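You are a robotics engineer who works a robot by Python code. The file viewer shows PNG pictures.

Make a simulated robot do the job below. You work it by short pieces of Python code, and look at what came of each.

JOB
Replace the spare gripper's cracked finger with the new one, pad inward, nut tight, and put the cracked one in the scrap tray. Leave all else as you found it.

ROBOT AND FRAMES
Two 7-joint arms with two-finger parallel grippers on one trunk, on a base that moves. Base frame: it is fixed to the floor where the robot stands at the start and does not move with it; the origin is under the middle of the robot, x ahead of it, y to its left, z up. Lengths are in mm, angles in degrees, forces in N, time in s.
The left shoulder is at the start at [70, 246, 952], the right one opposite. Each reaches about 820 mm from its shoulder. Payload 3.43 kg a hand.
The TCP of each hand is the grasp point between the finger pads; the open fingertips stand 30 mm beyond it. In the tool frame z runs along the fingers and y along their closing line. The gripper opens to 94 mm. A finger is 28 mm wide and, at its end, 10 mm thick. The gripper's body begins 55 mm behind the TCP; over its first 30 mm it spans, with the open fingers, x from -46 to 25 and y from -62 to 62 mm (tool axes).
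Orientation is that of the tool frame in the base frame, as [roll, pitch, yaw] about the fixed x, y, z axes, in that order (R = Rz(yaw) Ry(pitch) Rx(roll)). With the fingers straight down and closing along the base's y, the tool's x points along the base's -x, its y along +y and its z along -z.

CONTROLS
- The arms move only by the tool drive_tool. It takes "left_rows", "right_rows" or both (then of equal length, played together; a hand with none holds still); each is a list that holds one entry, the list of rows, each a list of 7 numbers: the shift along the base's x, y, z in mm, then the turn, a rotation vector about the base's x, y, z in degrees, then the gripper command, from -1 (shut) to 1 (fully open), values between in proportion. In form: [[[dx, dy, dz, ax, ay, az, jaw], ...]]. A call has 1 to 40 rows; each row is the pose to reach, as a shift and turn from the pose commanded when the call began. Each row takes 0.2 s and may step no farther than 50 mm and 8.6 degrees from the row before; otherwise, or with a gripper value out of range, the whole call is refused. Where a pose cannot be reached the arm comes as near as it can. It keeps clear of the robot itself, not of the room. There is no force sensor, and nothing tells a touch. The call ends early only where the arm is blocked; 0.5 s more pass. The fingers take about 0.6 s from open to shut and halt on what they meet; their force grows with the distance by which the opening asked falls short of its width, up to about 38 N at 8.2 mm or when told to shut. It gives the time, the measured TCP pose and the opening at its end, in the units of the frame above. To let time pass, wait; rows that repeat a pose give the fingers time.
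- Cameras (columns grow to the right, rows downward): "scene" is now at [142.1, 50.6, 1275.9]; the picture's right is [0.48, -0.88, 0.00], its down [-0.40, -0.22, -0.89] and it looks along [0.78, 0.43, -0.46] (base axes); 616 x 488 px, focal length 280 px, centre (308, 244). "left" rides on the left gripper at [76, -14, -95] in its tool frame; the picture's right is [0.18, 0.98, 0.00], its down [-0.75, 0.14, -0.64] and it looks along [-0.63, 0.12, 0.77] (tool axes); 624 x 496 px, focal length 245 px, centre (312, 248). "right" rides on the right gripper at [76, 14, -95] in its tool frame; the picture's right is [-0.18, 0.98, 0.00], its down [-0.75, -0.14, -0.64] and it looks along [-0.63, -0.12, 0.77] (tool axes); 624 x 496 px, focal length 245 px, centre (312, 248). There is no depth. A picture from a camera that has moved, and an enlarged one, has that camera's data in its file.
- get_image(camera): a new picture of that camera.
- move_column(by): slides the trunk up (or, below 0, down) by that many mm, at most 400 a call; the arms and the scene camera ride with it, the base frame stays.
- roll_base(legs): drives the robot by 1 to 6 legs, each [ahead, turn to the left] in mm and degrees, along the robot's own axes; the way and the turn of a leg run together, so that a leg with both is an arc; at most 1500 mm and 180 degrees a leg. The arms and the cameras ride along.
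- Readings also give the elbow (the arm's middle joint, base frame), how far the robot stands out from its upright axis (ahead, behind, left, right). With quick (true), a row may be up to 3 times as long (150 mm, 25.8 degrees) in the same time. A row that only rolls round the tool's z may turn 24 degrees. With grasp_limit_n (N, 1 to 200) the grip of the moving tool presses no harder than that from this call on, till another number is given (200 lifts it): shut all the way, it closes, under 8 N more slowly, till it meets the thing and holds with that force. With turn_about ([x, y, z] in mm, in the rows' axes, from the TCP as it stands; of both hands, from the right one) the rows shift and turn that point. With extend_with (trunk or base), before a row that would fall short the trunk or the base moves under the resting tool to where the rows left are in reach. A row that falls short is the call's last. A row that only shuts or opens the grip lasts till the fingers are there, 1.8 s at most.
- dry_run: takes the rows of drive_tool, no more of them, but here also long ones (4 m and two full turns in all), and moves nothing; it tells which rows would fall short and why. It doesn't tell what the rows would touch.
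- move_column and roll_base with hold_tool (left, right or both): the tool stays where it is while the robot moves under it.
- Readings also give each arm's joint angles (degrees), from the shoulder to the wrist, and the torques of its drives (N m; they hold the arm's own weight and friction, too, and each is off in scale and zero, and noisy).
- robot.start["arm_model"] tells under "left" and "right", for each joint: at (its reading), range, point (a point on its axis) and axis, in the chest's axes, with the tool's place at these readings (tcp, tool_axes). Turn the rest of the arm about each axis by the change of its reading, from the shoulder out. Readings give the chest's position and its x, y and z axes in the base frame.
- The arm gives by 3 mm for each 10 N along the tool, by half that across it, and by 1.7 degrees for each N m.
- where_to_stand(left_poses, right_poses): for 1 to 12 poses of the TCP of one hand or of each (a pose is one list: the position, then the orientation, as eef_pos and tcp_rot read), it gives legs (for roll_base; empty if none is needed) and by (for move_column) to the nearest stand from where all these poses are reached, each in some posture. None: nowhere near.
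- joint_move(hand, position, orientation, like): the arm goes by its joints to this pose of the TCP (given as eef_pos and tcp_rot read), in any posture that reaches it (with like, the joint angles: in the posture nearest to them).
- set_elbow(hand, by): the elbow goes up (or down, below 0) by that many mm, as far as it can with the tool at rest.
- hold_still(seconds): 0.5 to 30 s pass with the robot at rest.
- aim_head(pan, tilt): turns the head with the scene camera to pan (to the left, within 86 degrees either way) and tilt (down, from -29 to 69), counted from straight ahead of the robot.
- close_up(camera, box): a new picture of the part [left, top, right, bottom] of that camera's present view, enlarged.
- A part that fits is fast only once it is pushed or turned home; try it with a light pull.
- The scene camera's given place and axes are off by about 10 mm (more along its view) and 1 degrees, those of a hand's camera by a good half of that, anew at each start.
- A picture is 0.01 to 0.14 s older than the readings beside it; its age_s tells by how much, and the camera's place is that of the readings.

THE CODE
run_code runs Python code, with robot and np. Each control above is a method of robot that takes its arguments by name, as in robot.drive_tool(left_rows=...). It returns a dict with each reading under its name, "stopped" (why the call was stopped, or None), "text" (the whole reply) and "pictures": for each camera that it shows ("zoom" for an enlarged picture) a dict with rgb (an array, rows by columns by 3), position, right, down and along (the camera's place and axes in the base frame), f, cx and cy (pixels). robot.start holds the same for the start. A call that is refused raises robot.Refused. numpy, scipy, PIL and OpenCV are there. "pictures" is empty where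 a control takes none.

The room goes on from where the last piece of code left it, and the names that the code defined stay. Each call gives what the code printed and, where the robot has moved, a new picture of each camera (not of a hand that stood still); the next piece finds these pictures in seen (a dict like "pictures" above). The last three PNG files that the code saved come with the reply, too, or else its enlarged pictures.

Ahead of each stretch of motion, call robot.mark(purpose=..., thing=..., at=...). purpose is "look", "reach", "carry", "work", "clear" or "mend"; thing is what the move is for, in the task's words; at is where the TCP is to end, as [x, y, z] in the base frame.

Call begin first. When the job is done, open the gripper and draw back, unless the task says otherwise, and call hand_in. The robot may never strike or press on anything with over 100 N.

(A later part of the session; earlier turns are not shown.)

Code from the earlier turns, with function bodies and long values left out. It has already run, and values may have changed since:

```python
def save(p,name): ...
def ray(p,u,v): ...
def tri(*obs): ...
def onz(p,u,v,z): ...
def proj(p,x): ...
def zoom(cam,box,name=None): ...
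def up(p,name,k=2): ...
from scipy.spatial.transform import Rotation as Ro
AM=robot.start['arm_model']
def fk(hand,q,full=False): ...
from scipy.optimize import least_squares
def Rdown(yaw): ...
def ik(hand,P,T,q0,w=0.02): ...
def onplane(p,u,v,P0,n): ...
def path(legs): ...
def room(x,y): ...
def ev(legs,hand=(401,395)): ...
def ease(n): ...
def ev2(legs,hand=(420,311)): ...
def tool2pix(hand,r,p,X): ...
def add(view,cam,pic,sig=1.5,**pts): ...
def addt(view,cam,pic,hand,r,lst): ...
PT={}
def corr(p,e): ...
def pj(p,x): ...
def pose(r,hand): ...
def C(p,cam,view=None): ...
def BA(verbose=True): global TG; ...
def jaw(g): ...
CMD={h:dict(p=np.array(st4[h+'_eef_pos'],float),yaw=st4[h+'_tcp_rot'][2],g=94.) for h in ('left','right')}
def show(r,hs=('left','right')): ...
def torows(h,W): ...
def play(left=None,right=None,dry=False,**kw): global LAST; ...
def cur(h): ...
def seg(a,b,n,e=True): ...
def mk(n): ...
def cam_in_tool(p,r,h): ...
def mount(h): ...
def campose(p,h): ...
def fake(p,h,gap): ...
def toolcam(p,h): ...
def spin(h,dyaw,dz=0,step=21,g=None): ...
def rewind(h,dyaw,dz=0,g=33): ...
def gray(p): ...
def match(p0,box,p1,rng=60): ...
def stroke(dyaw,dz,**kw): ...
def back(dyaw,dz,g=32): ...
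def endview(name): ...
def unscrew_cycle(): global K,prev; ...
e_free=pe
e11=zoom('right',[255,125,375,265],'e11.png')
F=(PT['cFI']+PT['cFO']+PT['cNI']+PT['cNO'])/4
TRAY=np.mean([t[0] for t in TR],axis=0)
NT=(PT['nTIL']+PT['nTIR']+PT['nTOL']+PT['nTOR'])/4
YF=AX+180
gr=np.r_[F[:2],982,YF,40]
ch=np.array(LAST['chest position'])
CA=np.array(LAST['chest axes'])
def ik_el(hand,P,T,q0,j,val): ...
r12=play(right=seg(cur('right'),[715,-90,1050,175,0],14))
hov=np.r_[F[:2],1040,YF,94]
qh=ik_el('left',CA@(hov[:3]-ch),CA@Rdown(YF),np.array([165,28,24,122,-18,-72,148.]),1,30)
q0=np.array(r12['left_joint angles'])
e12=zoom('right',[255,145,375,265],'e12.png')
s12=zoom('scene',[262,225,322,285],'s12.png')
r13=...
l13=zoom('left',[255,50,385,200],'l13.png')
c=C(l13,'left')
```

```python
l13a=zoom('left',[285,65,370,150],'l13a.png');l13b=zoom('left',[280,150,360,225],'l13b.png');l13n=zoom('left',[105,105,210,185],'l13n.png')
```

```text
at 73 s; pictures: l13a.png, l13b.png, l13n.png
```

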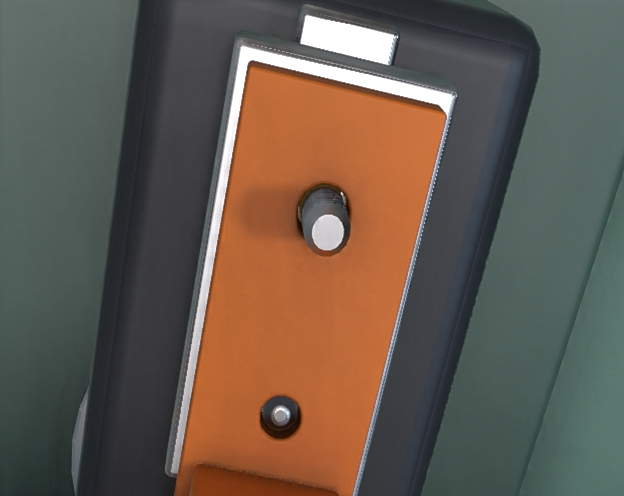

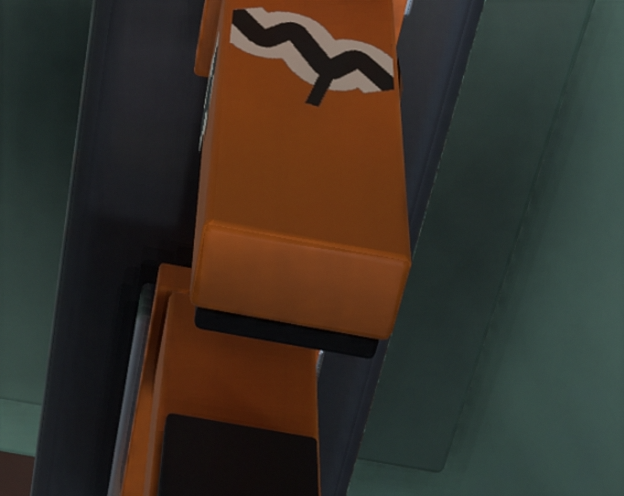

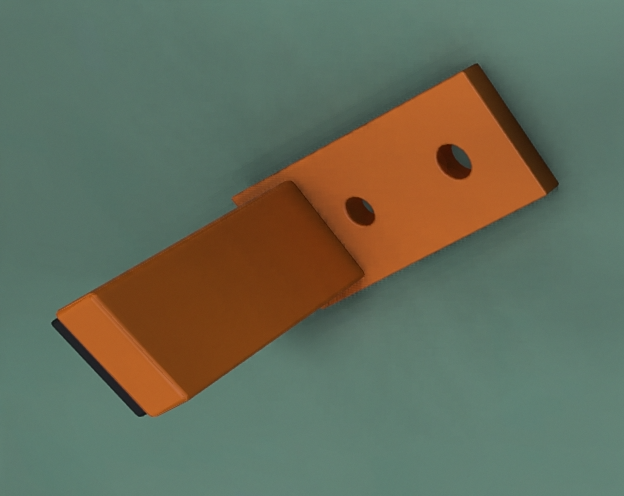

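```python
add('l13','left',l13n,nB=(454,162),nS=(361,211),nHR=(464,72),nHL=(547,195),nHRb=(477,63),nHLb=(560,183),nTOR=(93,293),nTOL=(187,400),nTIR=(56,312),nTIL=(151,417))
add('l13','left',l13b,sig=2.5,cFO=(207,222),cNO=(411,259),cNI=(388,340),cFI=(191,304))
add('l13','left',l13a,stud=(327,233),cB=(323,210),cS=(280,417),pinR=(281,414),cHF=(249,67),cHN=(445,114))
add('s12','scene',s12,stud=(308,312),cB=(310,338),cS=(215,305),pinR=(214,308),cHF=(380,318),cHN=(341,401),cFO=(159,98),cNO=(121,165),cNI=(84,155),cFI=(124,89))
add('r11','right',e11,cHF=(181,218),cHN=(249,96),cB=(280,201))
BA()
F=(PT['cFI']+PT['cFO']+PT['cNI']+PT['cNO'])/4;print('F',F)
for a_,b_ in [('nutR','nutL'),('cB','cS'),('stud','pinR'),('nB','nS')]:
    d=PT[b_]-PT[a_];print(a_,b_,np.degrees(np.arctan2(d[1],d[0])).round(2),np.hypot(*d[:2]).round(2))
```

```text
cost 48.5 n 204 tip [13.77  0.61 30.02]
scene [ 3.72  2.07 -8.01 -0.6   0.49 -0.05] [0.75 0.91 0.76 0.1  0.09 0.1 ]
left [-3.47 -0.46 -1.72 -0.18 -0.08 -0.58] [0.31 0.49 0.76 0.07 0.08 0.09]
right [ 4.81  2.77  9.34 -0.08 -0.12  0.17] [0.24 0.52 0.74 0.11 0.08 0.08]
cB [802.1 342.3 920. ] [0.4 0.3 1.2]
cFI [821.4 389.6 983.4] [0.4 0.4 1. ]
cFO [819.7 380.2 983.9] [0.4 0.4 1. ]
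cHF [812.3 326.8 919.2] [0.4 0.3 1.2]
cHN [787.1 331.3 918.1] [0.4 0.3 1.2]
cNI [800.3 392.9 983.9] [0.3 0.4 1. ]
cNO [798.6 383.4 984.4] [0.3 0.4 1. ]
cS [806.7 368.  920.1] [0.4 0.4 1.3]
nB [980.  395.5 808.1] [0.7 0.5 1.6]
nHL [962.5 401.9 807.6] [0.7 0.5 1.6]
nHLb [962.4 401.7 800.7] [0.7 0.6 1.7]
nHR [972.8 378.5 807.2] [0.7 0.5 1.7]
nHRb [972.4 378.2 801.3] [0.7 0.5 1.7]
nS [1003.7  405.8  808. ] [0.8 0.6 1.6]
nTIL [1021.3  425.2  871.7] [0.8 0.6 1.5]
nTIR [1029.9  405.9  871.3] [0.9 0.6 1.5]
nTOL [1012.5  421.4  871.8] [0.8 0.6 1.5]
nTOR [1021.   402.   871.5] [0.8 0.5 1.5]
nutL [825.3 472.1 935.8] [0.4 0.5 1. ]
nutR [802.1 342.4 935.5] [0.3 0.3 1. ]
pBR [858.2 288.5 810.1] [0.7 0.5 1.4]
pFL [769.2 524.7 811.3] [1.2 0.9 1.7]
pFR [731.6 311.1 810.9] [1.4 0.6 1.8]
pinL [820.7 446.6 920.6] [0.6 0.6 1.8]
pinR [806.6 367.9 919. ] [0.3 0.3 1. ]
stud [802.1 342.7 931.7] [0.4 0.4 1.2]
[('r4', 'tip', array([ 0.6, -9. ]))]
F [809.99153076 386.54311804 983.90653539]
nutR nutL 79.88 131.81
cB cS 79.86 26.12
stud pinR 79.99 25.62
nB nS 23.69 25.83
at 73 s; pictures: none, as the robot has not moved
```

```python
a=cur('left');b=np.r_[F[0],F[1],984,259.9,32]
r14=play(left=seg(a,b,6))
l14=zoom('left',[255,90,385,270],'l14.png');print(fake(l14,'left',0))
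l14a=zoom('left',[280,85,370,175],'l14a.png');l14b=zoom('left',[265,170,365,270],'l14b.png')
```

```text
t 74.4 stopped None
left [809.9, 387.4, 986.3] [-179.8, -0.2, -100.2] gap 31.8 q [160.8, 30.2, 23.0, 124.6, -25.2, -65.3, 148.8] tq [7.33, -2.57, 3.92, -3.08, -0.05, 0.03, -0.16] elb [614.1, 600.7, 1344.7] | cmd [810.  386.5 984. ] 259.9
chest [378.6, 248.7, 1111.9] ["left joints allow a turn about the tool's z of: [360.0, -60.0]"]
{'left_eef_pos': array([810.66953506, 384.60892857, 985.58532766]), 'left_tcp_rot': array([-179.83005307,   -0.20724164, -100.09812795]), 'left_finger_gap': 0}
at 74 s; pictures: scene, left, l14.png, l14a.png, l14b.png
```

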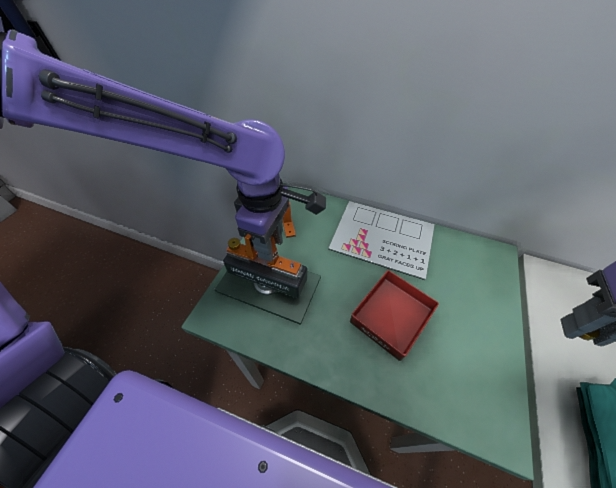

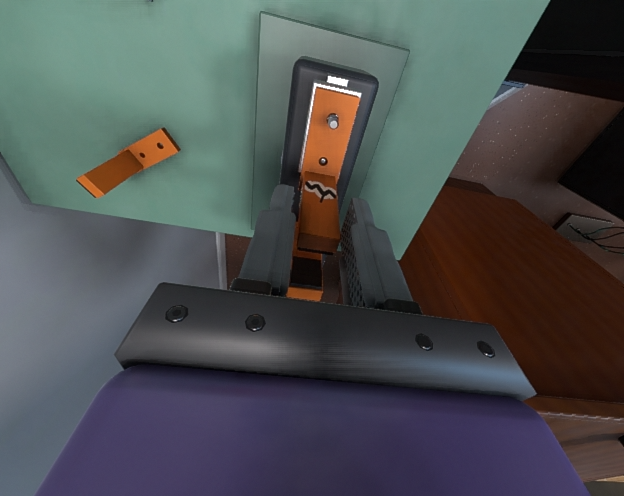

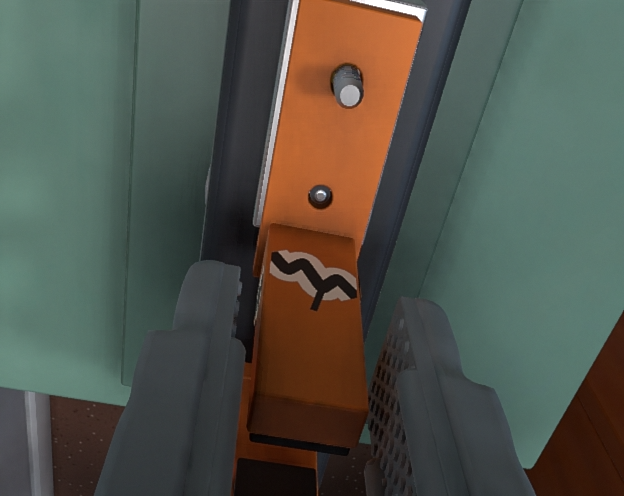

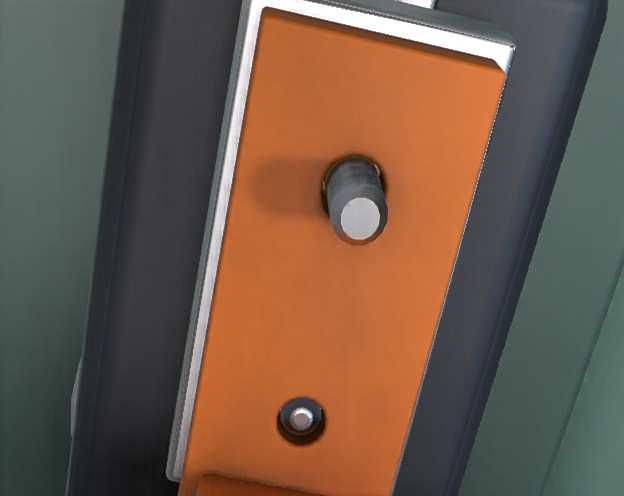

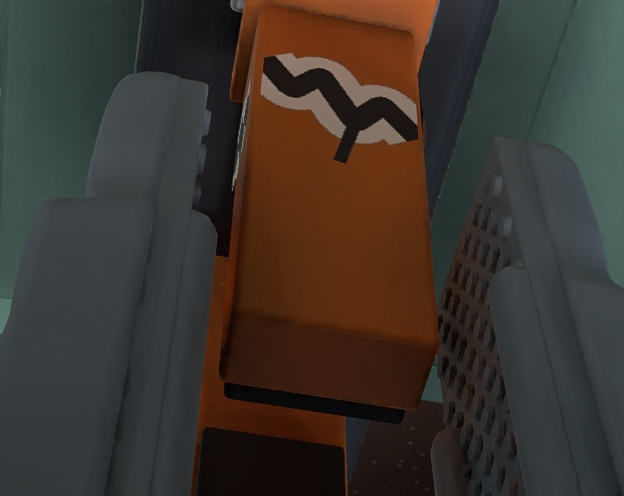

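```python
def pnp_tool(h,obs,pts,P0,T0,tilt_sd=0.3):
    # pose of the tool (P,T) in the frame of pts
    def f(x):
        T=Ro.from_rotvec(np.radians(x[3:])).as_matrix()@T0;P=P0+x[:3];res=[]
        for p,n,u,v in obs: res+=list((pj(toolcam(p,h),T.T@(pts[n]-P))-(u,v))/1.5)
        return np.r_[res,x[3:5]/tilt_sd]
    r=least_squares(f,np.zeros(6));x=r.x;T=Ro.from_rotvec(np.radians(x[3:])).as_matrix()@T0
    print('tool',(P0+x[:3]).round(2),'rot',x[3:].round(2),'res',(r.fun[:-2]*1.5).round(0),'sd',np.sqrt(np.diag(np.linalg.inv(r.jac.T@r.jac))).round(2));return P0+x[:3],T
def O(p,**k): return [(p,n,*uv) for n,uv in k.items()]
o14=O(l14a,stud=(360,218),cB=(353,186),cS=(301,421),pinR=(301,419),cHF=(261,15),cHN=(506,72))+O(l14b,cFO=(233,312),cNO=(439,346),cNI=(420,410),cFI=(218,375))
P,T=pnp_tool('left',o14,PT,CMD['left']['p'],Rdown(259.9))
print('F in tool',T.T@(F-P))
tc=toolcam(l14b,'left');print([pj(tc,[sx*TG[0],sy*(31.8/2+TG[1]),TG[2]]).round(0) for sx in (1,-1) for sy in (-1,1)])
```

```text
tool [809.5  385.69 986.  ] rot [-0.22  0.01  0.15] res [-0.  0.  1.  1. -1.  0.  1. -2.  3.  1. -2. -2. -0. -1.  2. -3. -4. -0.
  1.  5.] sd [0.08 0.26 0.33 0.2  0.15 0.19]
F in tool [-0.92877181 -0.33448456  2.09293293]
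[array([211.,  84.]), array([494., 135.]), array([179., 281.]), array([432., 322.])]
at 74 s; pictures: none, as the robot has not moved
```

```python
a=cur('left');a[0]+=0.3;b=a.copy();b[4]=0
r15=play(left=[b])
l15a=zoom('left',[280,85,370,175],'l15a.png')
GRIP_OLD=cur('left').copy()
robot.mark(purpose='carry',thing='cracked finger to the scrap tray',at=[790.,125.,876.])
c_=b.copy();c_[2]+=32
r16=play(left=seg(b,c_,7))
l16a=zoom('left',[280,85,370,175],'l16a.png');s16=zoom('scene',[245,215,335,290],'s16.png')
print(match(l15a,(240,0,520,130),l16a))
```

```text
t 74.9 stopped None
left [809.9, 387.5, 986.0] [-179.9, -0.1, -100.2] gap 21.4 q [160.7, 30.1, 23.0, 124.6, -25.2, -65.4, 148.8] tq [7.63, -2.45, 4.52, -3.51, 0.15, 0.01, -0.1] elb [615.4, 601.6, 1340.5] | cmd [810.3 386.5 984. ] 259.9
chest [378.6, 248.9, 1111.9] ["left joints allow a turn about the tool's z of: [360.0, -60.0]"]
t 76.8 stopped None
left [810.9, 384.8, 1016.0] [-179.9, -0.1, -100.1] gap 21.4 q [164.2, 30.7, 24.2, 123.2, -20.3, -71.0, 149.1] tq [7.79, -1.73, 4.15, -3.22, 0.12, -0.1, -0.13] elb [597.0, 603.2, 1347.9] | cmd [ 810.3  386.5 1016. ] 259.9
chest [379.1, 247.5, 1111.3] ["left joints allow a turn about the tool's z of: [360.0, -40.0]"]
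(-0.5, 0.0, 0.48)
at 77 s; pictures: scene, left, l15a.png, l16a.png, s16.png
```

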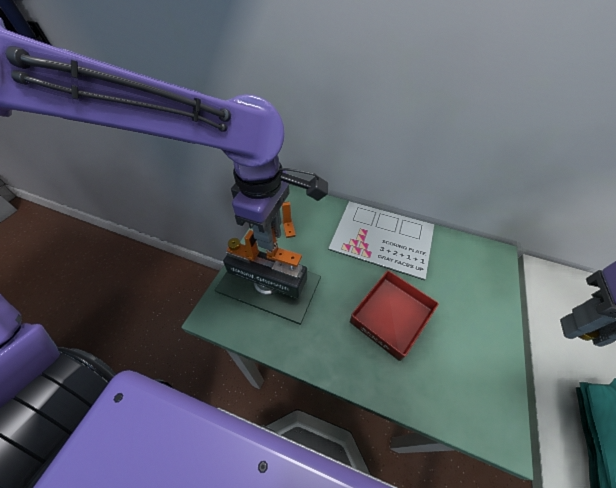

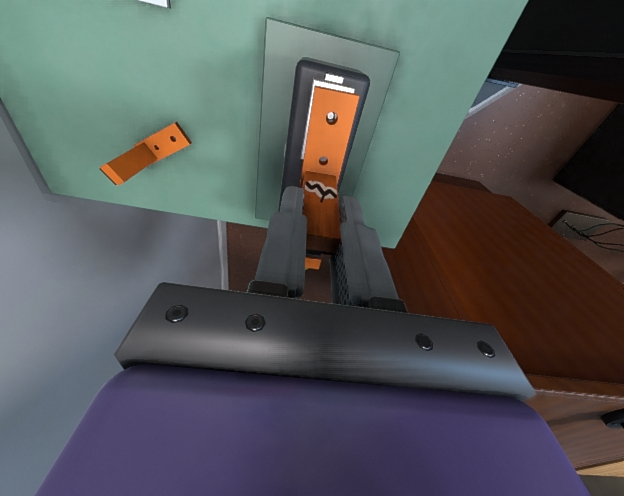

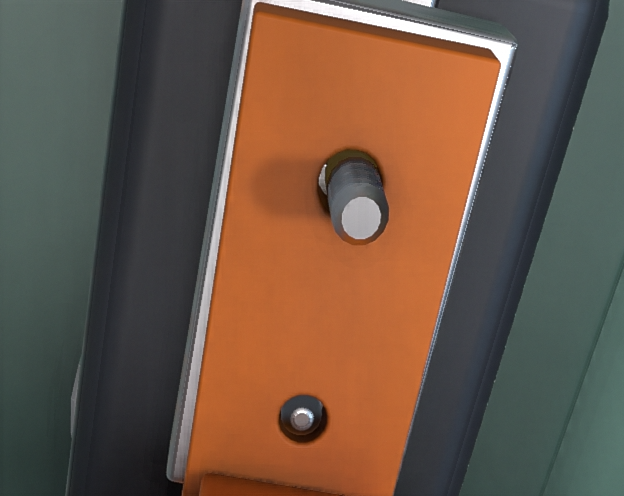

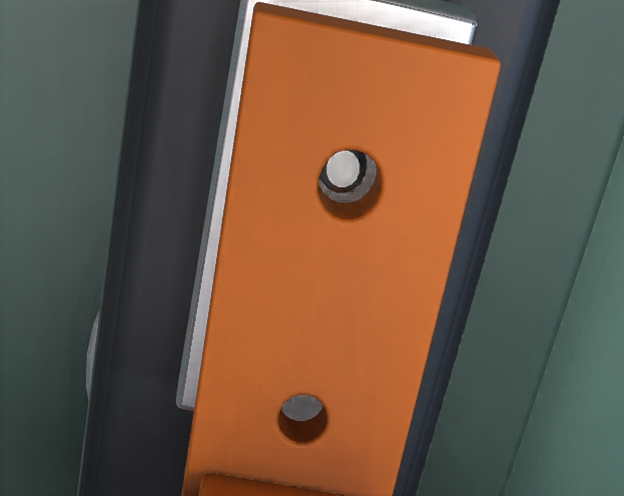

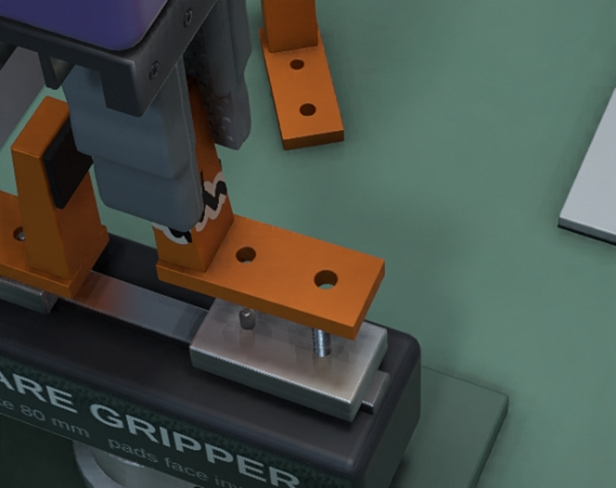

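```python
from scipy.interpolate import PchipInterpolator
def spl(pts,n):
    pts=np.array(pts,float);d=np.r_[0,np.cumsum(np.linalg.norm(np.diff(pts[:,:3],axis=0),axis=1))];f=PchipInterpolator(d/d[-1],pts)
    t=np.arange(1,n+1)/n;s=0.3*t+0.7*(3*t**2-2*t**3);return list(f(s))
HOVER_OLD=cur('left').copy()
W=spl([cur('left'),[808,300,1018,243,0],[812,190,990,217,0],[814,130,930,204,0],[814,126,876.5,203.7,0]],17)
if 'every row' in play(left=W,dry=True):
    r17=play(left=W)
    s17=zoom('scene',[345,270,445,365],'s17.png');s17b=zoom('scene',[262,225,322,285],'s17b.png')
```

```text
every row is in reach
t 80.5 stopped None
left [815.2, 127.5, 876.7] [179.9, -0.1, -156.4] gap 21.4 q [121.8, -5.1, 49.2, 89.2, -31.6, -63.8, 117.6] tq [10.69, 3.82, 4.64, -2.41, -0.03, 0.1, -0.11] elb [727.2, 398.6, 1242.6] | cmd [814.  126.  876.5] 203.7
chest [379.3, 248.1, 1111.8] ["left joints allow a turn about the tool's z of: [330.0, -70.0]"]
at 80 s; pictures: scene, left, s17.png, s17b.png
```

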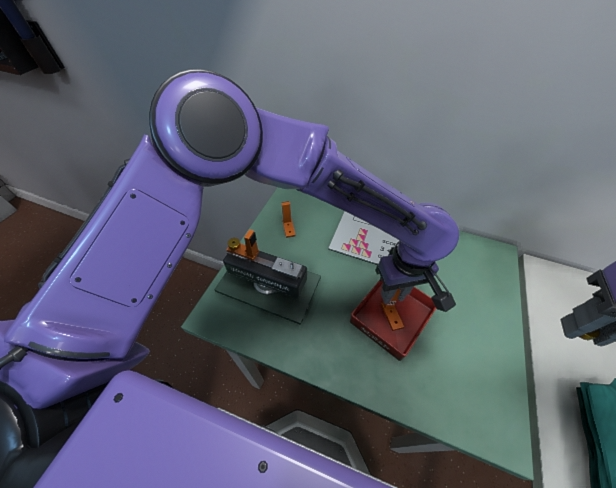

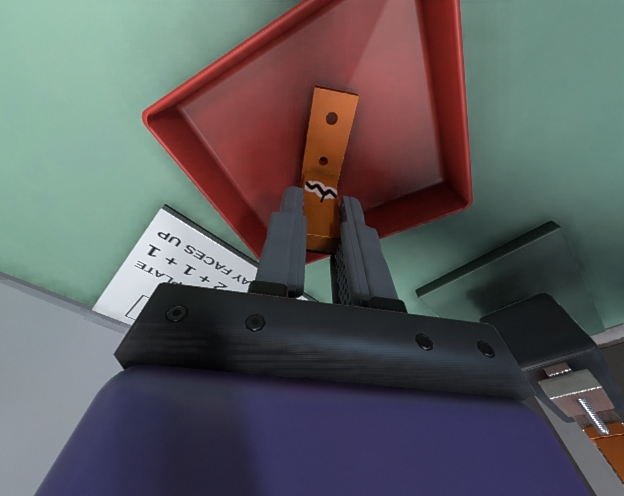

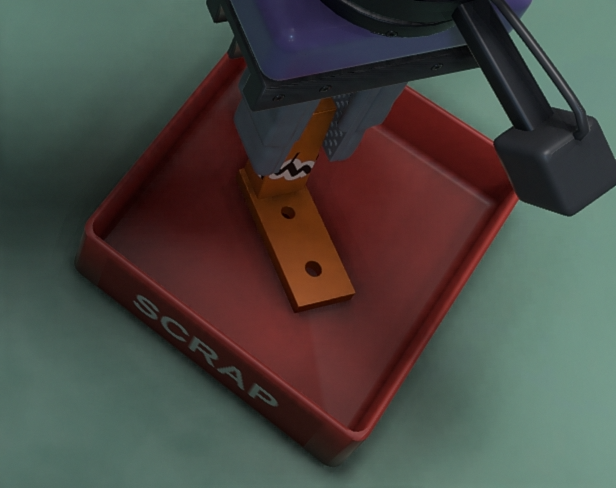

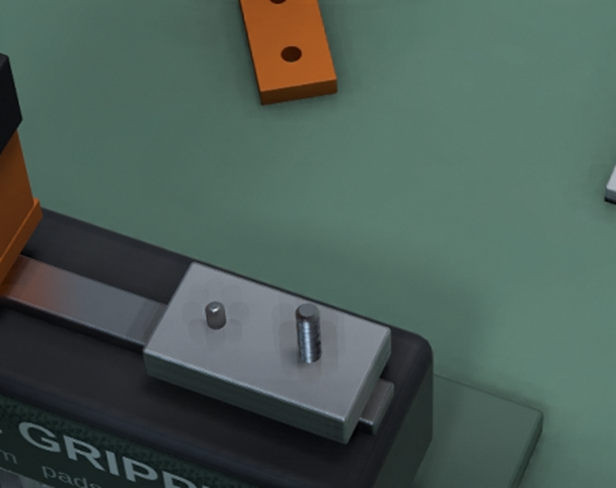

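```python
NT=(PT['nTIL']+PT['nTIR']+PT['nTOL']+PT['nTOR'])/4;print(NT)
a=cur('left');a[4]=38
robot.mark(purpose='clear',thing='cracked finger in the scrap tray',at=[814.,126.,920.])
play(left=[a])
W=spl([a,[814,126,905,203.7,38],[826,136,930,203.7,38],[940,255,950,203.7,36],[NT[0]-6,NT[1]-12,930,203.7,34],[NT[0],NT[1],905,203.7,34],[NT[0],NT[1],872.5,203.7,34]],22)
print(np.round(W,0)[:,:3].tolist())
robot.mark(purpose='reach',thing='new finger',at=[float(NT[0]),float(NT[1]),873.])
if 'every row' in play(left=W,dry=True):
    r18=play(left=W)
    s18=zoom('scene',[345,270,445,365],'s18.png')
    l18a=zoom('left',[280,85,370,175],'l18a.png');l18b=zoom('left',[265,170,365,270],'l18b.png');print(fake(l18a,'left',0))
```

```text
[1021.18163487  413.61601823  871.58256911]
t 81.0 stopped None
left [814.5, 128.2, 874.0] [179.9, -0.1, -156.3] gap 37.9 q [121.7, -5.1, 49.1, 89.1, -31.7, -63.6, 117.6] tq [11.0, 3.11, 5.18, -2.69, 0.14, -0.07, -0.15] elb [728.1, 397.9, 1246.1] | cmd [814.  126.  876.5] 203.7
chest [379.3, 247.9, 1111.7] ["left joints allow a turn about the tool's z of: [330.0, -70.0]"]
[[814.0, 126.0, 885.0], [814.0, 126.0, 897.0], [815.0, 127.0, 911.0], [823.0, 133.0, 927.0], [834.0, 143.0, 933.0], [847.0, 155.0, 938.0], [865.0, 171.0, 942.0], [884.0, 190.0, 946.0], [904.0, 211.0, 948.0], [924.0, 234.0, 950.0], [941.0, 256.0, 950.0], [956.0, 280.0, 949.0], [970.0, 307.0, 948.0], [983.0, 334.0, 945.0], [995.0, 358.0, 942.0], [1004.0, 379.0, 938.0], [1012.0, 395.0, 933.0], [1018.0, 407.0, 925.0], [1021.0, 414.0, 907.0], [1021.0, 414.0, 893.0], [1021.0, 414.0, 881.0], [1021.0, 414.0, 872.0]]
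every row is in reach
t 85.9 stopped None
left [1022.6, 411.3, 871.6] [-179.8, -0.2, -156.4] gap 34.6 q [111.7, 28.9, 42.6, 70.3, -35.1, -76.8, 79.3] tq [14.09, -1.69, 5.8, -2.71, 0.09, -0.02, -0.14] elb [751.8, 565.3, 1189.5] | cmd [1021.2  413.6  872.5] 203.7
chest [379.3, 248.7, 1110.1] ["left joints allow a turn about the tool's z of: [270.0, -130.0]"]
{'left_eef_pos': array([1021.38527719,  410.34336739,  871.94710894]), 'left_tcp_rot': array([-179.84664197,   -0.23936928, -156.33001284]), 'left_finger_gap': 0}
at 86 s; pictures: scene, left, s18.png, l18a.png, l18b.png
```

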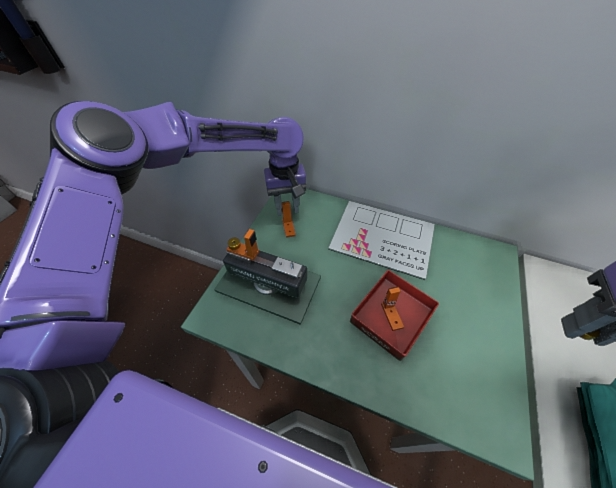

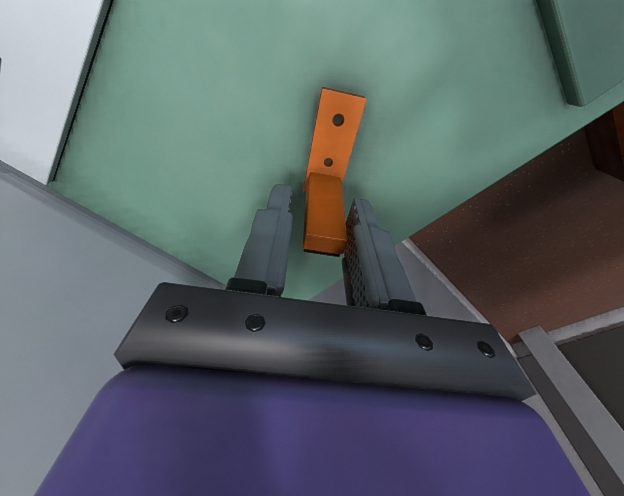

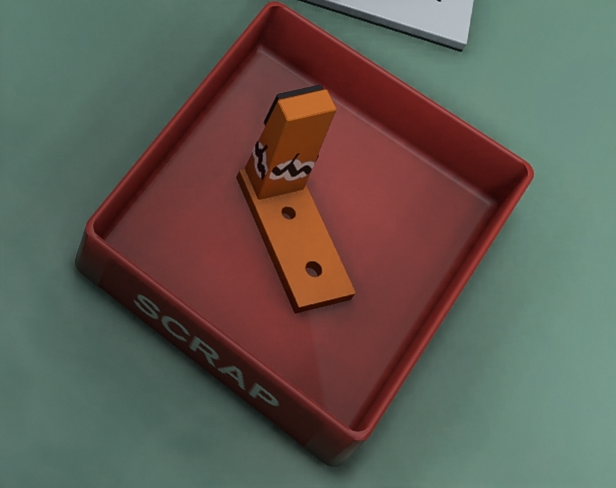

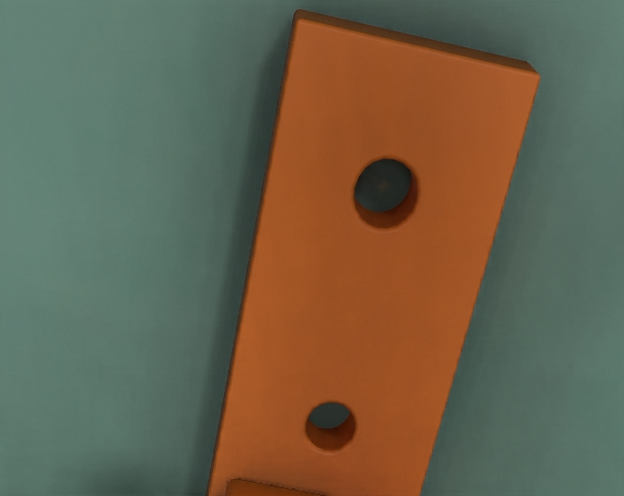

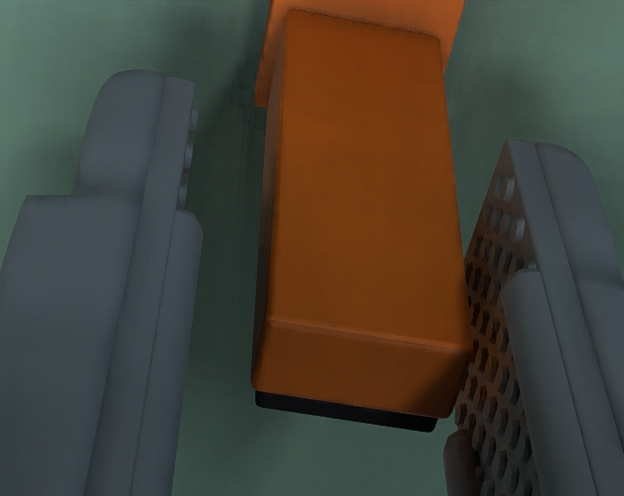

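```python
o18=O(l18a,nB=(386,192),nS=(331,426),nHR=(294,19),nHL=(541,75))+O(l18b,nTOR=(267,320),nTOL=(474,351),nTIL=(453,419),nTIR=(250,386))
P18,T18=pnp_tool('left',o18,PT,CMD['left']['p'],Rdown(203.7))
print('NT in tool',T18.T@(NT-P18),'B',T18.T@(PT['nB']-P18),'S',T18.T@(PT['nS']-P18))
print('old: B',T.T@(PT['cB']-P),'S',T.T@(PT['cS']-P))
```

```text
tool [1022.07  410.62  872.48] rot [-0.41  0.09 -0.44] res [-1. -1.  0. -1.  2.  1. -2. -0.  1. -3.  0. -0. -4.  1.  3.  4.] sd [0.23 0.19 0.36 0.19 0.2  0.21]
NT in tool [-0.3768169   3.110747    0.87736316] B [44.33436095  3.06390005 64.60238449] S [18.50131091  3.25570938 64.50160916]
old: B [43.77161617 -0.19288218 66.19303002] S [17.65371835 -0.27819002 65.99603388]
at 86 s; pictures: none, as the robot has not moved
```

```python
a=cur('left');b=a+[-1.8,2.7,1.2,0.3,0];b[4]=29;c_=b.copy();c_[4]=0
r19=play(left=[b,b,c_])
l19a=zoom('left',[280,85,370,175],'l19a.png');l19b=zoom('left',[265,170,365,270],'l19b.png')
```

```text
t 87.2 stopped None
left [1018.6, 415.4, 873.0] [-179.8, -0.1, -155.8] gap 21.1 q [112.6, 29.6, 42.1, 71.7, -35.3, -76.4, 79.9] tq [14.14, -1.11, 5.57, -2.28, 0.15, -0.07, -0.08] elb [750.8, 572.1, 1192.9] | cmd [1019.4  416.3  873.7] 204.0
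chest [379.1, 248.8, 1110.1] ["left joints allow a turn about the tool's z of: [270.0, -130.0]"]
at 87 s; pictures: scene, left, l19a.png, l19b.png
```

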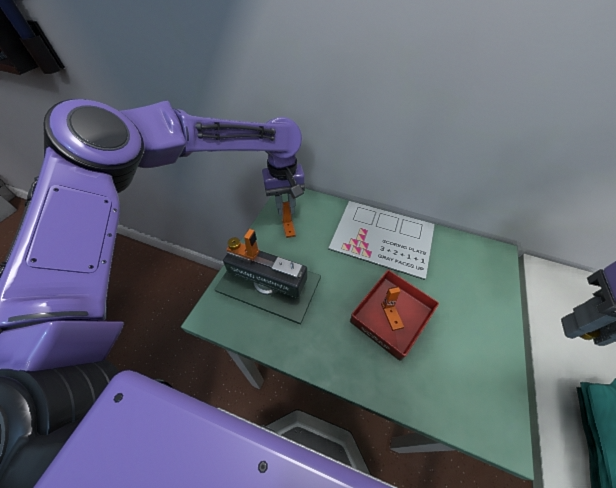

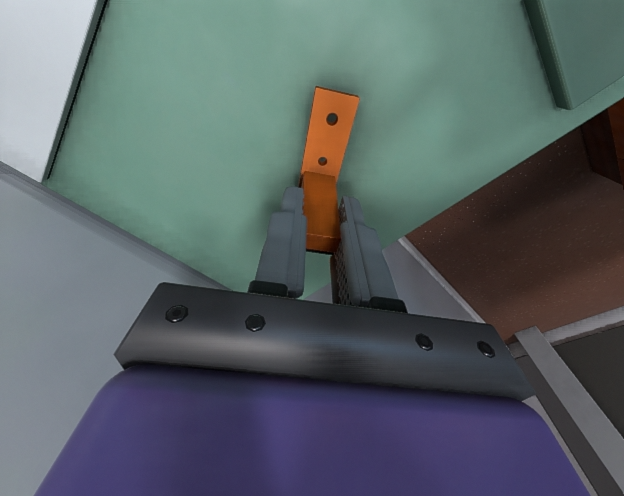

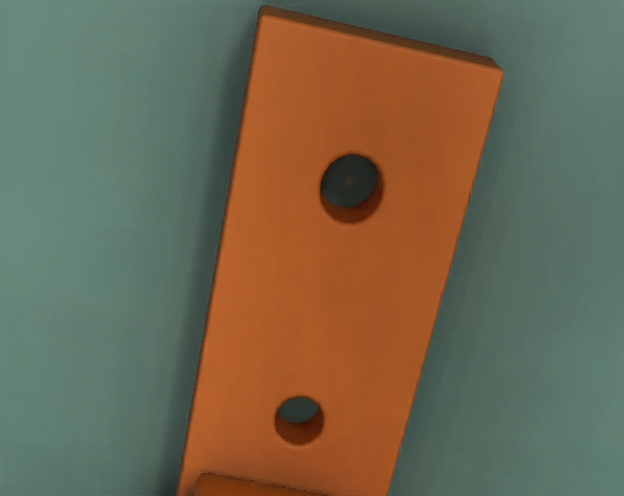

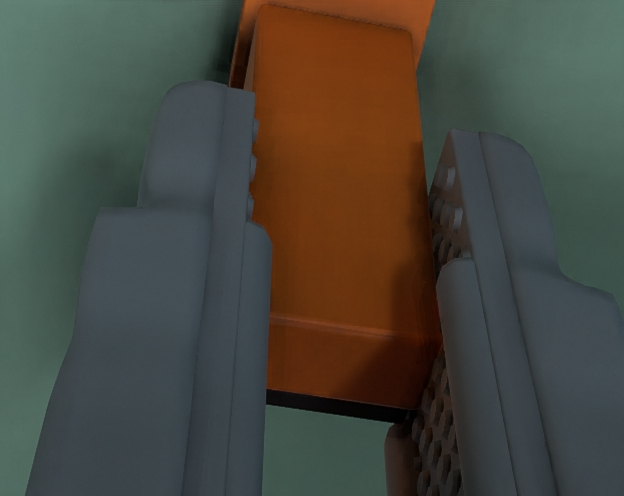

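```python
robot.mark(purpose='carry',thing='new finger onto the stud and pin, pad inward',at=[810.,386.,985.])
a=cur('left')
W=spl([a,[1017,415,910,206,0],[955,392,1000,232,0],[870,376,1020,255,0],[810.0,386.2,1013,259.9,0]],18)
if 'every row' in play(left=W,dry=True):
    r20=play(left=W)
    l20a=zoom('left',[280,85,370,175],'l20a.png');l20w=zoom('left',[270,45,400,175],'l20w.png');s20=zoom('scene',[262,225,322,285],'s20.png');print(fake(l20a,'left',0))
```

```text
every row is in reach
t 91.3 stopped None
left [809.4, 385.1, 1013.2] [180.0, -0.2, -100.1] gap 21.0 q [162.3, 33.5, 26.3, 123.0, -22.8, -73.1, 152.2] tq [7.86, -2.35, 4.73, -2.96, 0.12, -0.07, -0.08] elb [606.9, 610.8, 1340.6] | cmd [ 810.   386.2 1013. ] 259.9
chest [379.7, 248.4, 1111.6] ["left joints allow a turn about the tool's z of: [360.0, -40.0]"]
{'left_eef_pos': array([ 810.59782051,  384.20271941, 1013.60167262]), 'left_tcp_rot': array([-179.97660398,   -0.29813276, -100.09368415]), 'left_finger_gap': 0}
at 91 s; pictures: scene, left, l20a.png, l20w.png, s20.png
```

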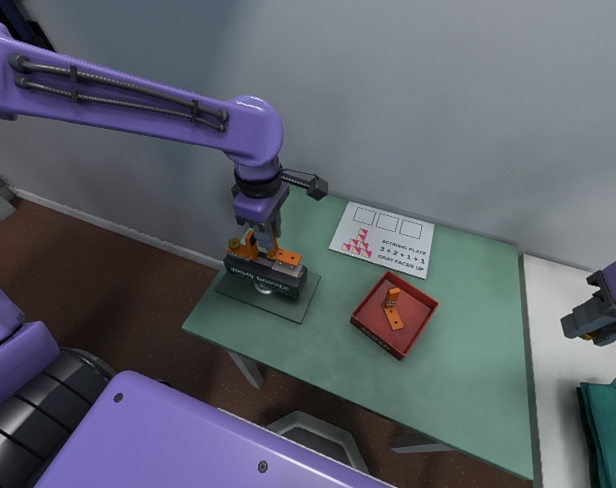

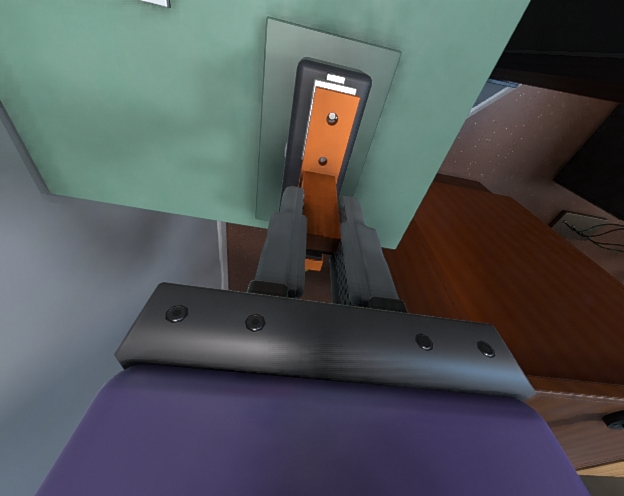

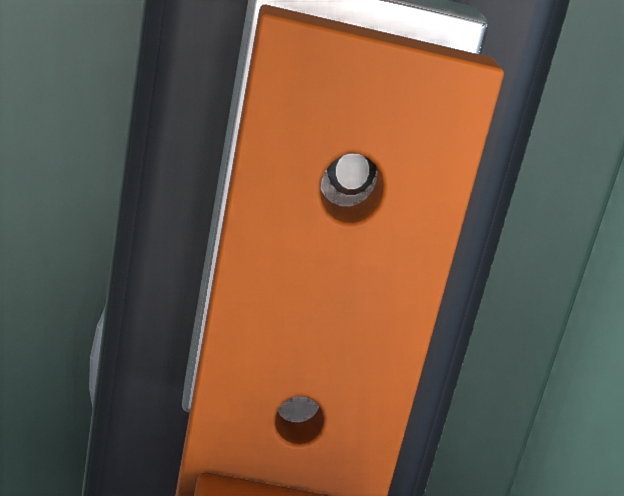

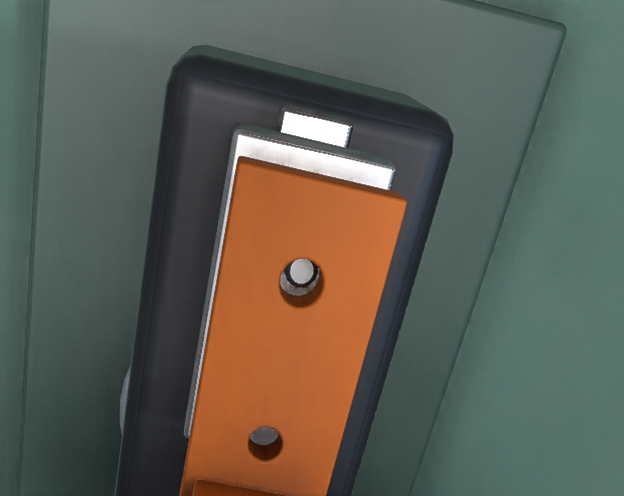

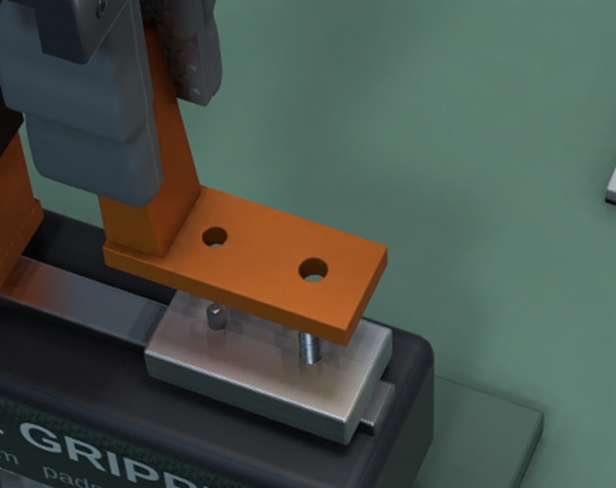

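```python
def onzf(p,u,v,z):
    o,d=ray(p,u,v);return o+d*(z-o[2])/d[2]
tc=toolcam(l20a,'left')
B=onzf(tc,352,188,65.3);S_=onzf(tc,300,420,65.3);print('holes',B.round(2),S_.round(2))
for z in (80.5,81.7,83): print('stud',onzf(tc,352,171,z).round(2))
print('ref seated stud',onzf(tc,360,218,986-931.7).round(2),'pin',onzf(tc,301,419,986-919).round(2),'hole',onzf(tc,353,186,66.2).round(2))
print('ref old hover stud',onzf(tc,342,169,1016.5-931.7).round(2),'hole',onzf(tc,350,185,66.2).round(2))
# jaw corners: seated view -> tool frame, then now
for nm,uv0,uv1 in [('inner',(168,476),(183,409)),('outer',(514,45),(487,23))]:
    print(nm,onzf(tc,*uv0,986-912.5).round(2),onzf(tc,*uv1,1013.4-912.5).round(2))
```

```text
holes [43.82 -0.43 65.3 ] [18.05 -0.44 65.3 ]
stud [42.51  0.76 80.5 ]
stud [42.27  0.89 81.7 ]
stud [42.02  1.03 83.  ]
ref seated stud [43.51 -0.14 54.3 ] pin [17.58 -0.16 67.  ] hole [43.85 -0.28 66.2 ]
ref old hover stud [ 4.166e+01 -2.000e-02  8.480e+01] hole [43.89 -0.62 66.2 ]
inner [  4.6  -14.79  73.5 ] [  3.43 -13.74 100.9 ]
outer [58.96 14.09 73.5 ] [ 57.71  15.25 100.9 ]
at 91 s; pictures: none, as the robot has not moved
```

```python
a=cur('left');b=np.r_[809.0,387.4,1007.0,259.9,0]
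r21=play(left=seg(a,b,3))
l21a=zoom('left',[280,85,370,175],'l21a.png');print(fake(l21a,'left',0))
l21z=zoom('left',[312,98,352,138],'l21z.png')
```

```text
t 92.2 stopped None
left [808.9, 387.3, 1006.8] [180.0, -0.2, -100.1] gap 21.0 q [161.9, 33.6, 25.7, 123.8, -23.9, -71.8, 152.0] tq [7.89, -1.9, 4.39, -3.14, -0.02, 0.02, -0.12] elb [606.5, 615.6, 1340.1] | cmd [ 809.   387.4 1007. ] 259.9
chest [379.8, 248.4, 1111.6] ["left joints allow a turn about the tool's z of: [360.0, -40.0]"]
{'left_eef_pos': array([ 808.03509937,  385.14321924, 1006.99551887]), 'left_tcp_rot': array([ 1.79918983e+02, -1.70308479e-01, -1.00146266e+02]), 'left_finger_gap': 0}
at 92 s; pictures: scene, left, l21a.png, l21z.png
```

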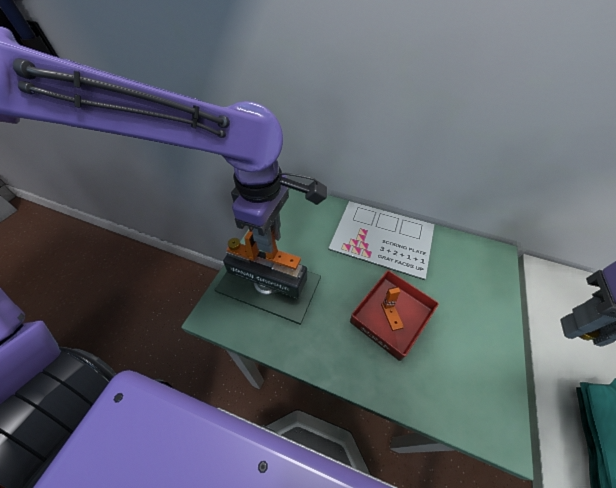

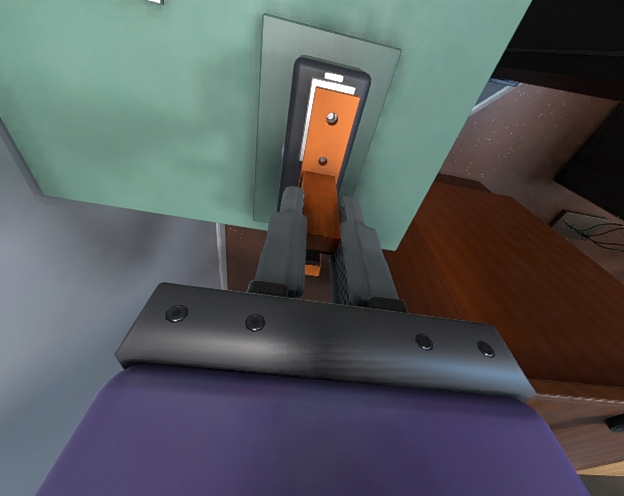

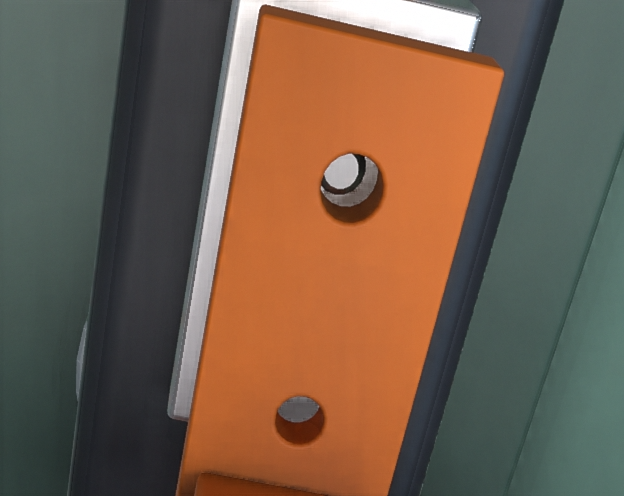

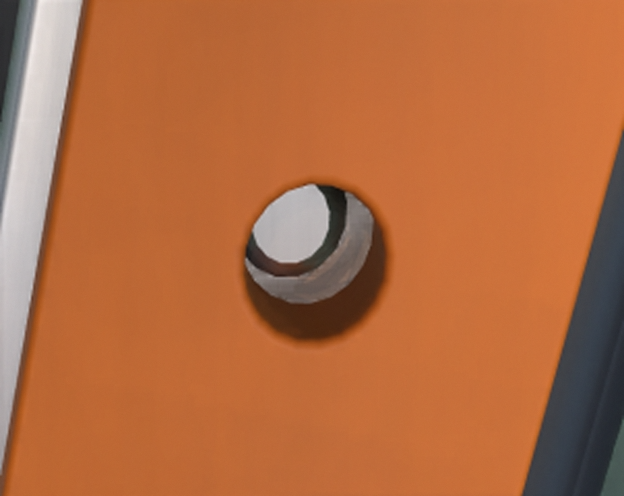

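```python
print('holes',B.round(2))
print('stud',onzf(tc,341.5,171,75.3).round(2))
for nm,uv1 in [('inner',(168,417)),('outer',(480,15))]: print(nm,onzf(tc,*uv1,1007-912.5).round(2))
```

```text
holes [43.82 -0.43 65.3 ]
stud [43.28 -0.96 75.3 ]
inner [  4.27 -15.78  94.5 ]
outer [58.93 13.11 94.5 ]
at 92 s; pictures: none, as the robot has not moved
```

```python
a=cur('left');b=np.r_[809.5,387.6,1005.5,259.9,0];c_=np.r_[809.5,387.6,995,259.9,0]
r22=play(left=[b]+seg(b,c_,5,False))
l22a=zoom('left',[280,85,370,175],'l22a.png');print(fake(l22a,'left',0));s22=zoom('scene',[262,225,322,285],'s22.png')
```

```text
t 93.7 stopped None
left [809.8, 387.5, 995.5] [180.0, -0.2, -100.1] gap 21.0 q [160.7, 33.1, 25.3, 124.2, -25.5, -69.6, 151.8] tq [7.57, -2.75, 4.42, -2.78, -0.03, 0.04, -0.03] elb [611.7, 612.9, 1337.5] | cmd [809.5 387.6 995. ] 259.9
chest [379.9, 248.3, 1111.6] ["left joints allow a turn about the tool's z of: [360.0, -50.0]"]
{'left_eef_pos': array([809.60048345, 384.98488421, 997.36692027]), 'left_tcp_rot': array([ 179.99934539,   -0.25295526, -100.19000019]), 'left_finger_gap': 0}
at 94 s; pictures: scene, left, l22a.png, s22.png
```

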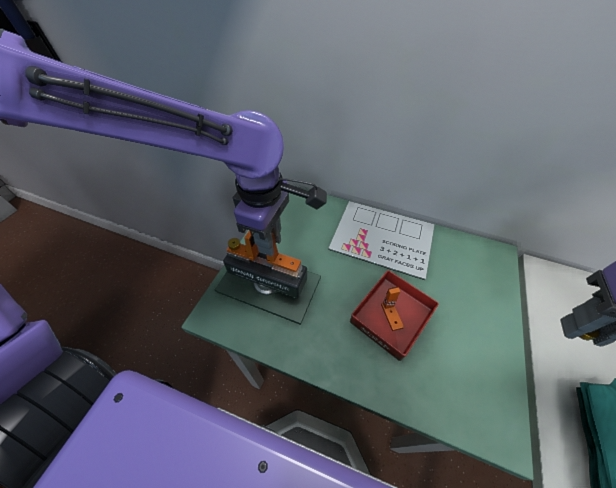

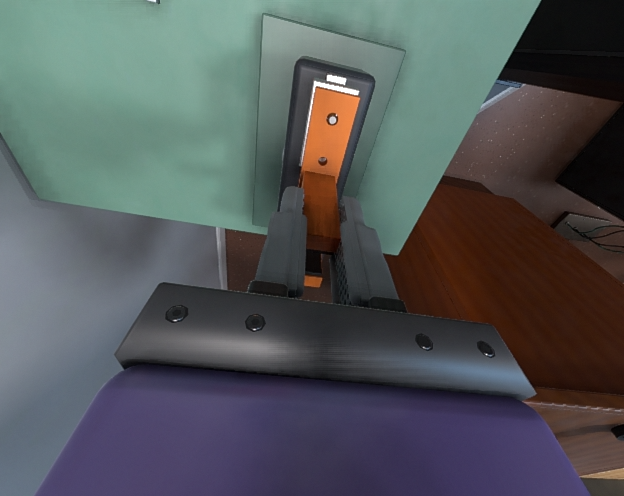

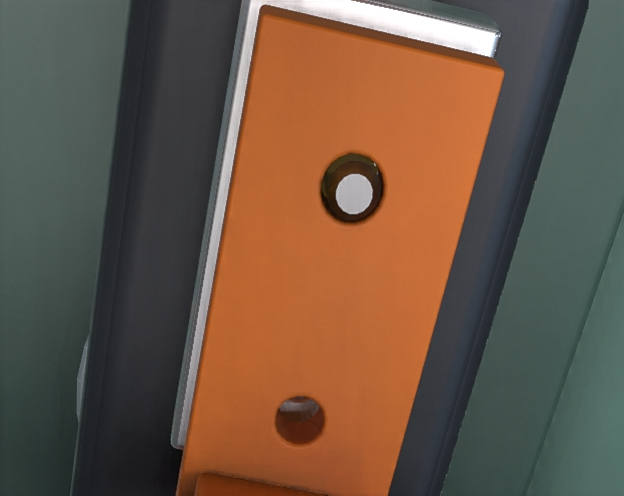

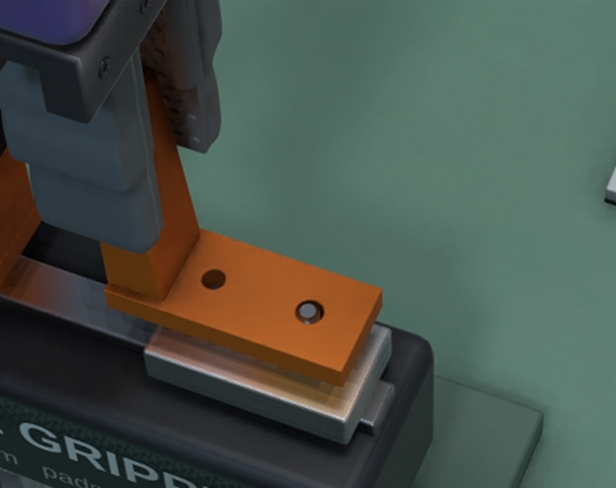

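```python
a=cur('left');c_=np.r_[809.5,387.5,982.5,259.9,0]
r23=play(left=seg(a,c_,5,False))
l23a=zoom('left',[280,85,370,175],'l23a.png');print(fake(l23a,'left',0));s23=zoom('scene',[262,225,322,285],'s23.png')
```

```text
t 94.9 stopped None
left [809.4, 386.2, 984.9] [-179.9, -0.2, -100.1] gap 21.0 q [159.2, 33.1, 25.0, 124.6, -27.7, -67.7, 151.9] tq [6.11, -3.1, 3.79, -2.09, 0.09, 0.14, -0.15] elb [616.3, 613.2, 1336.9] | cmd [809.5 387.5 982.5] 259.9
chest [379.2, 248.4, 1112.0] ["left joints allow a turn about the tool's z of: [360.0, -60.0]"]
{'left_eef_pos': array([810.2395    , 385.58092397, 985.56414198]), 'left_tcp_rot': array([-179.94156651,   -0.24401037, -100.0702643 ]), 'left_finger_gap': 0}
at 95 s; pictures: scene, left, l23a.png, s23.png
```

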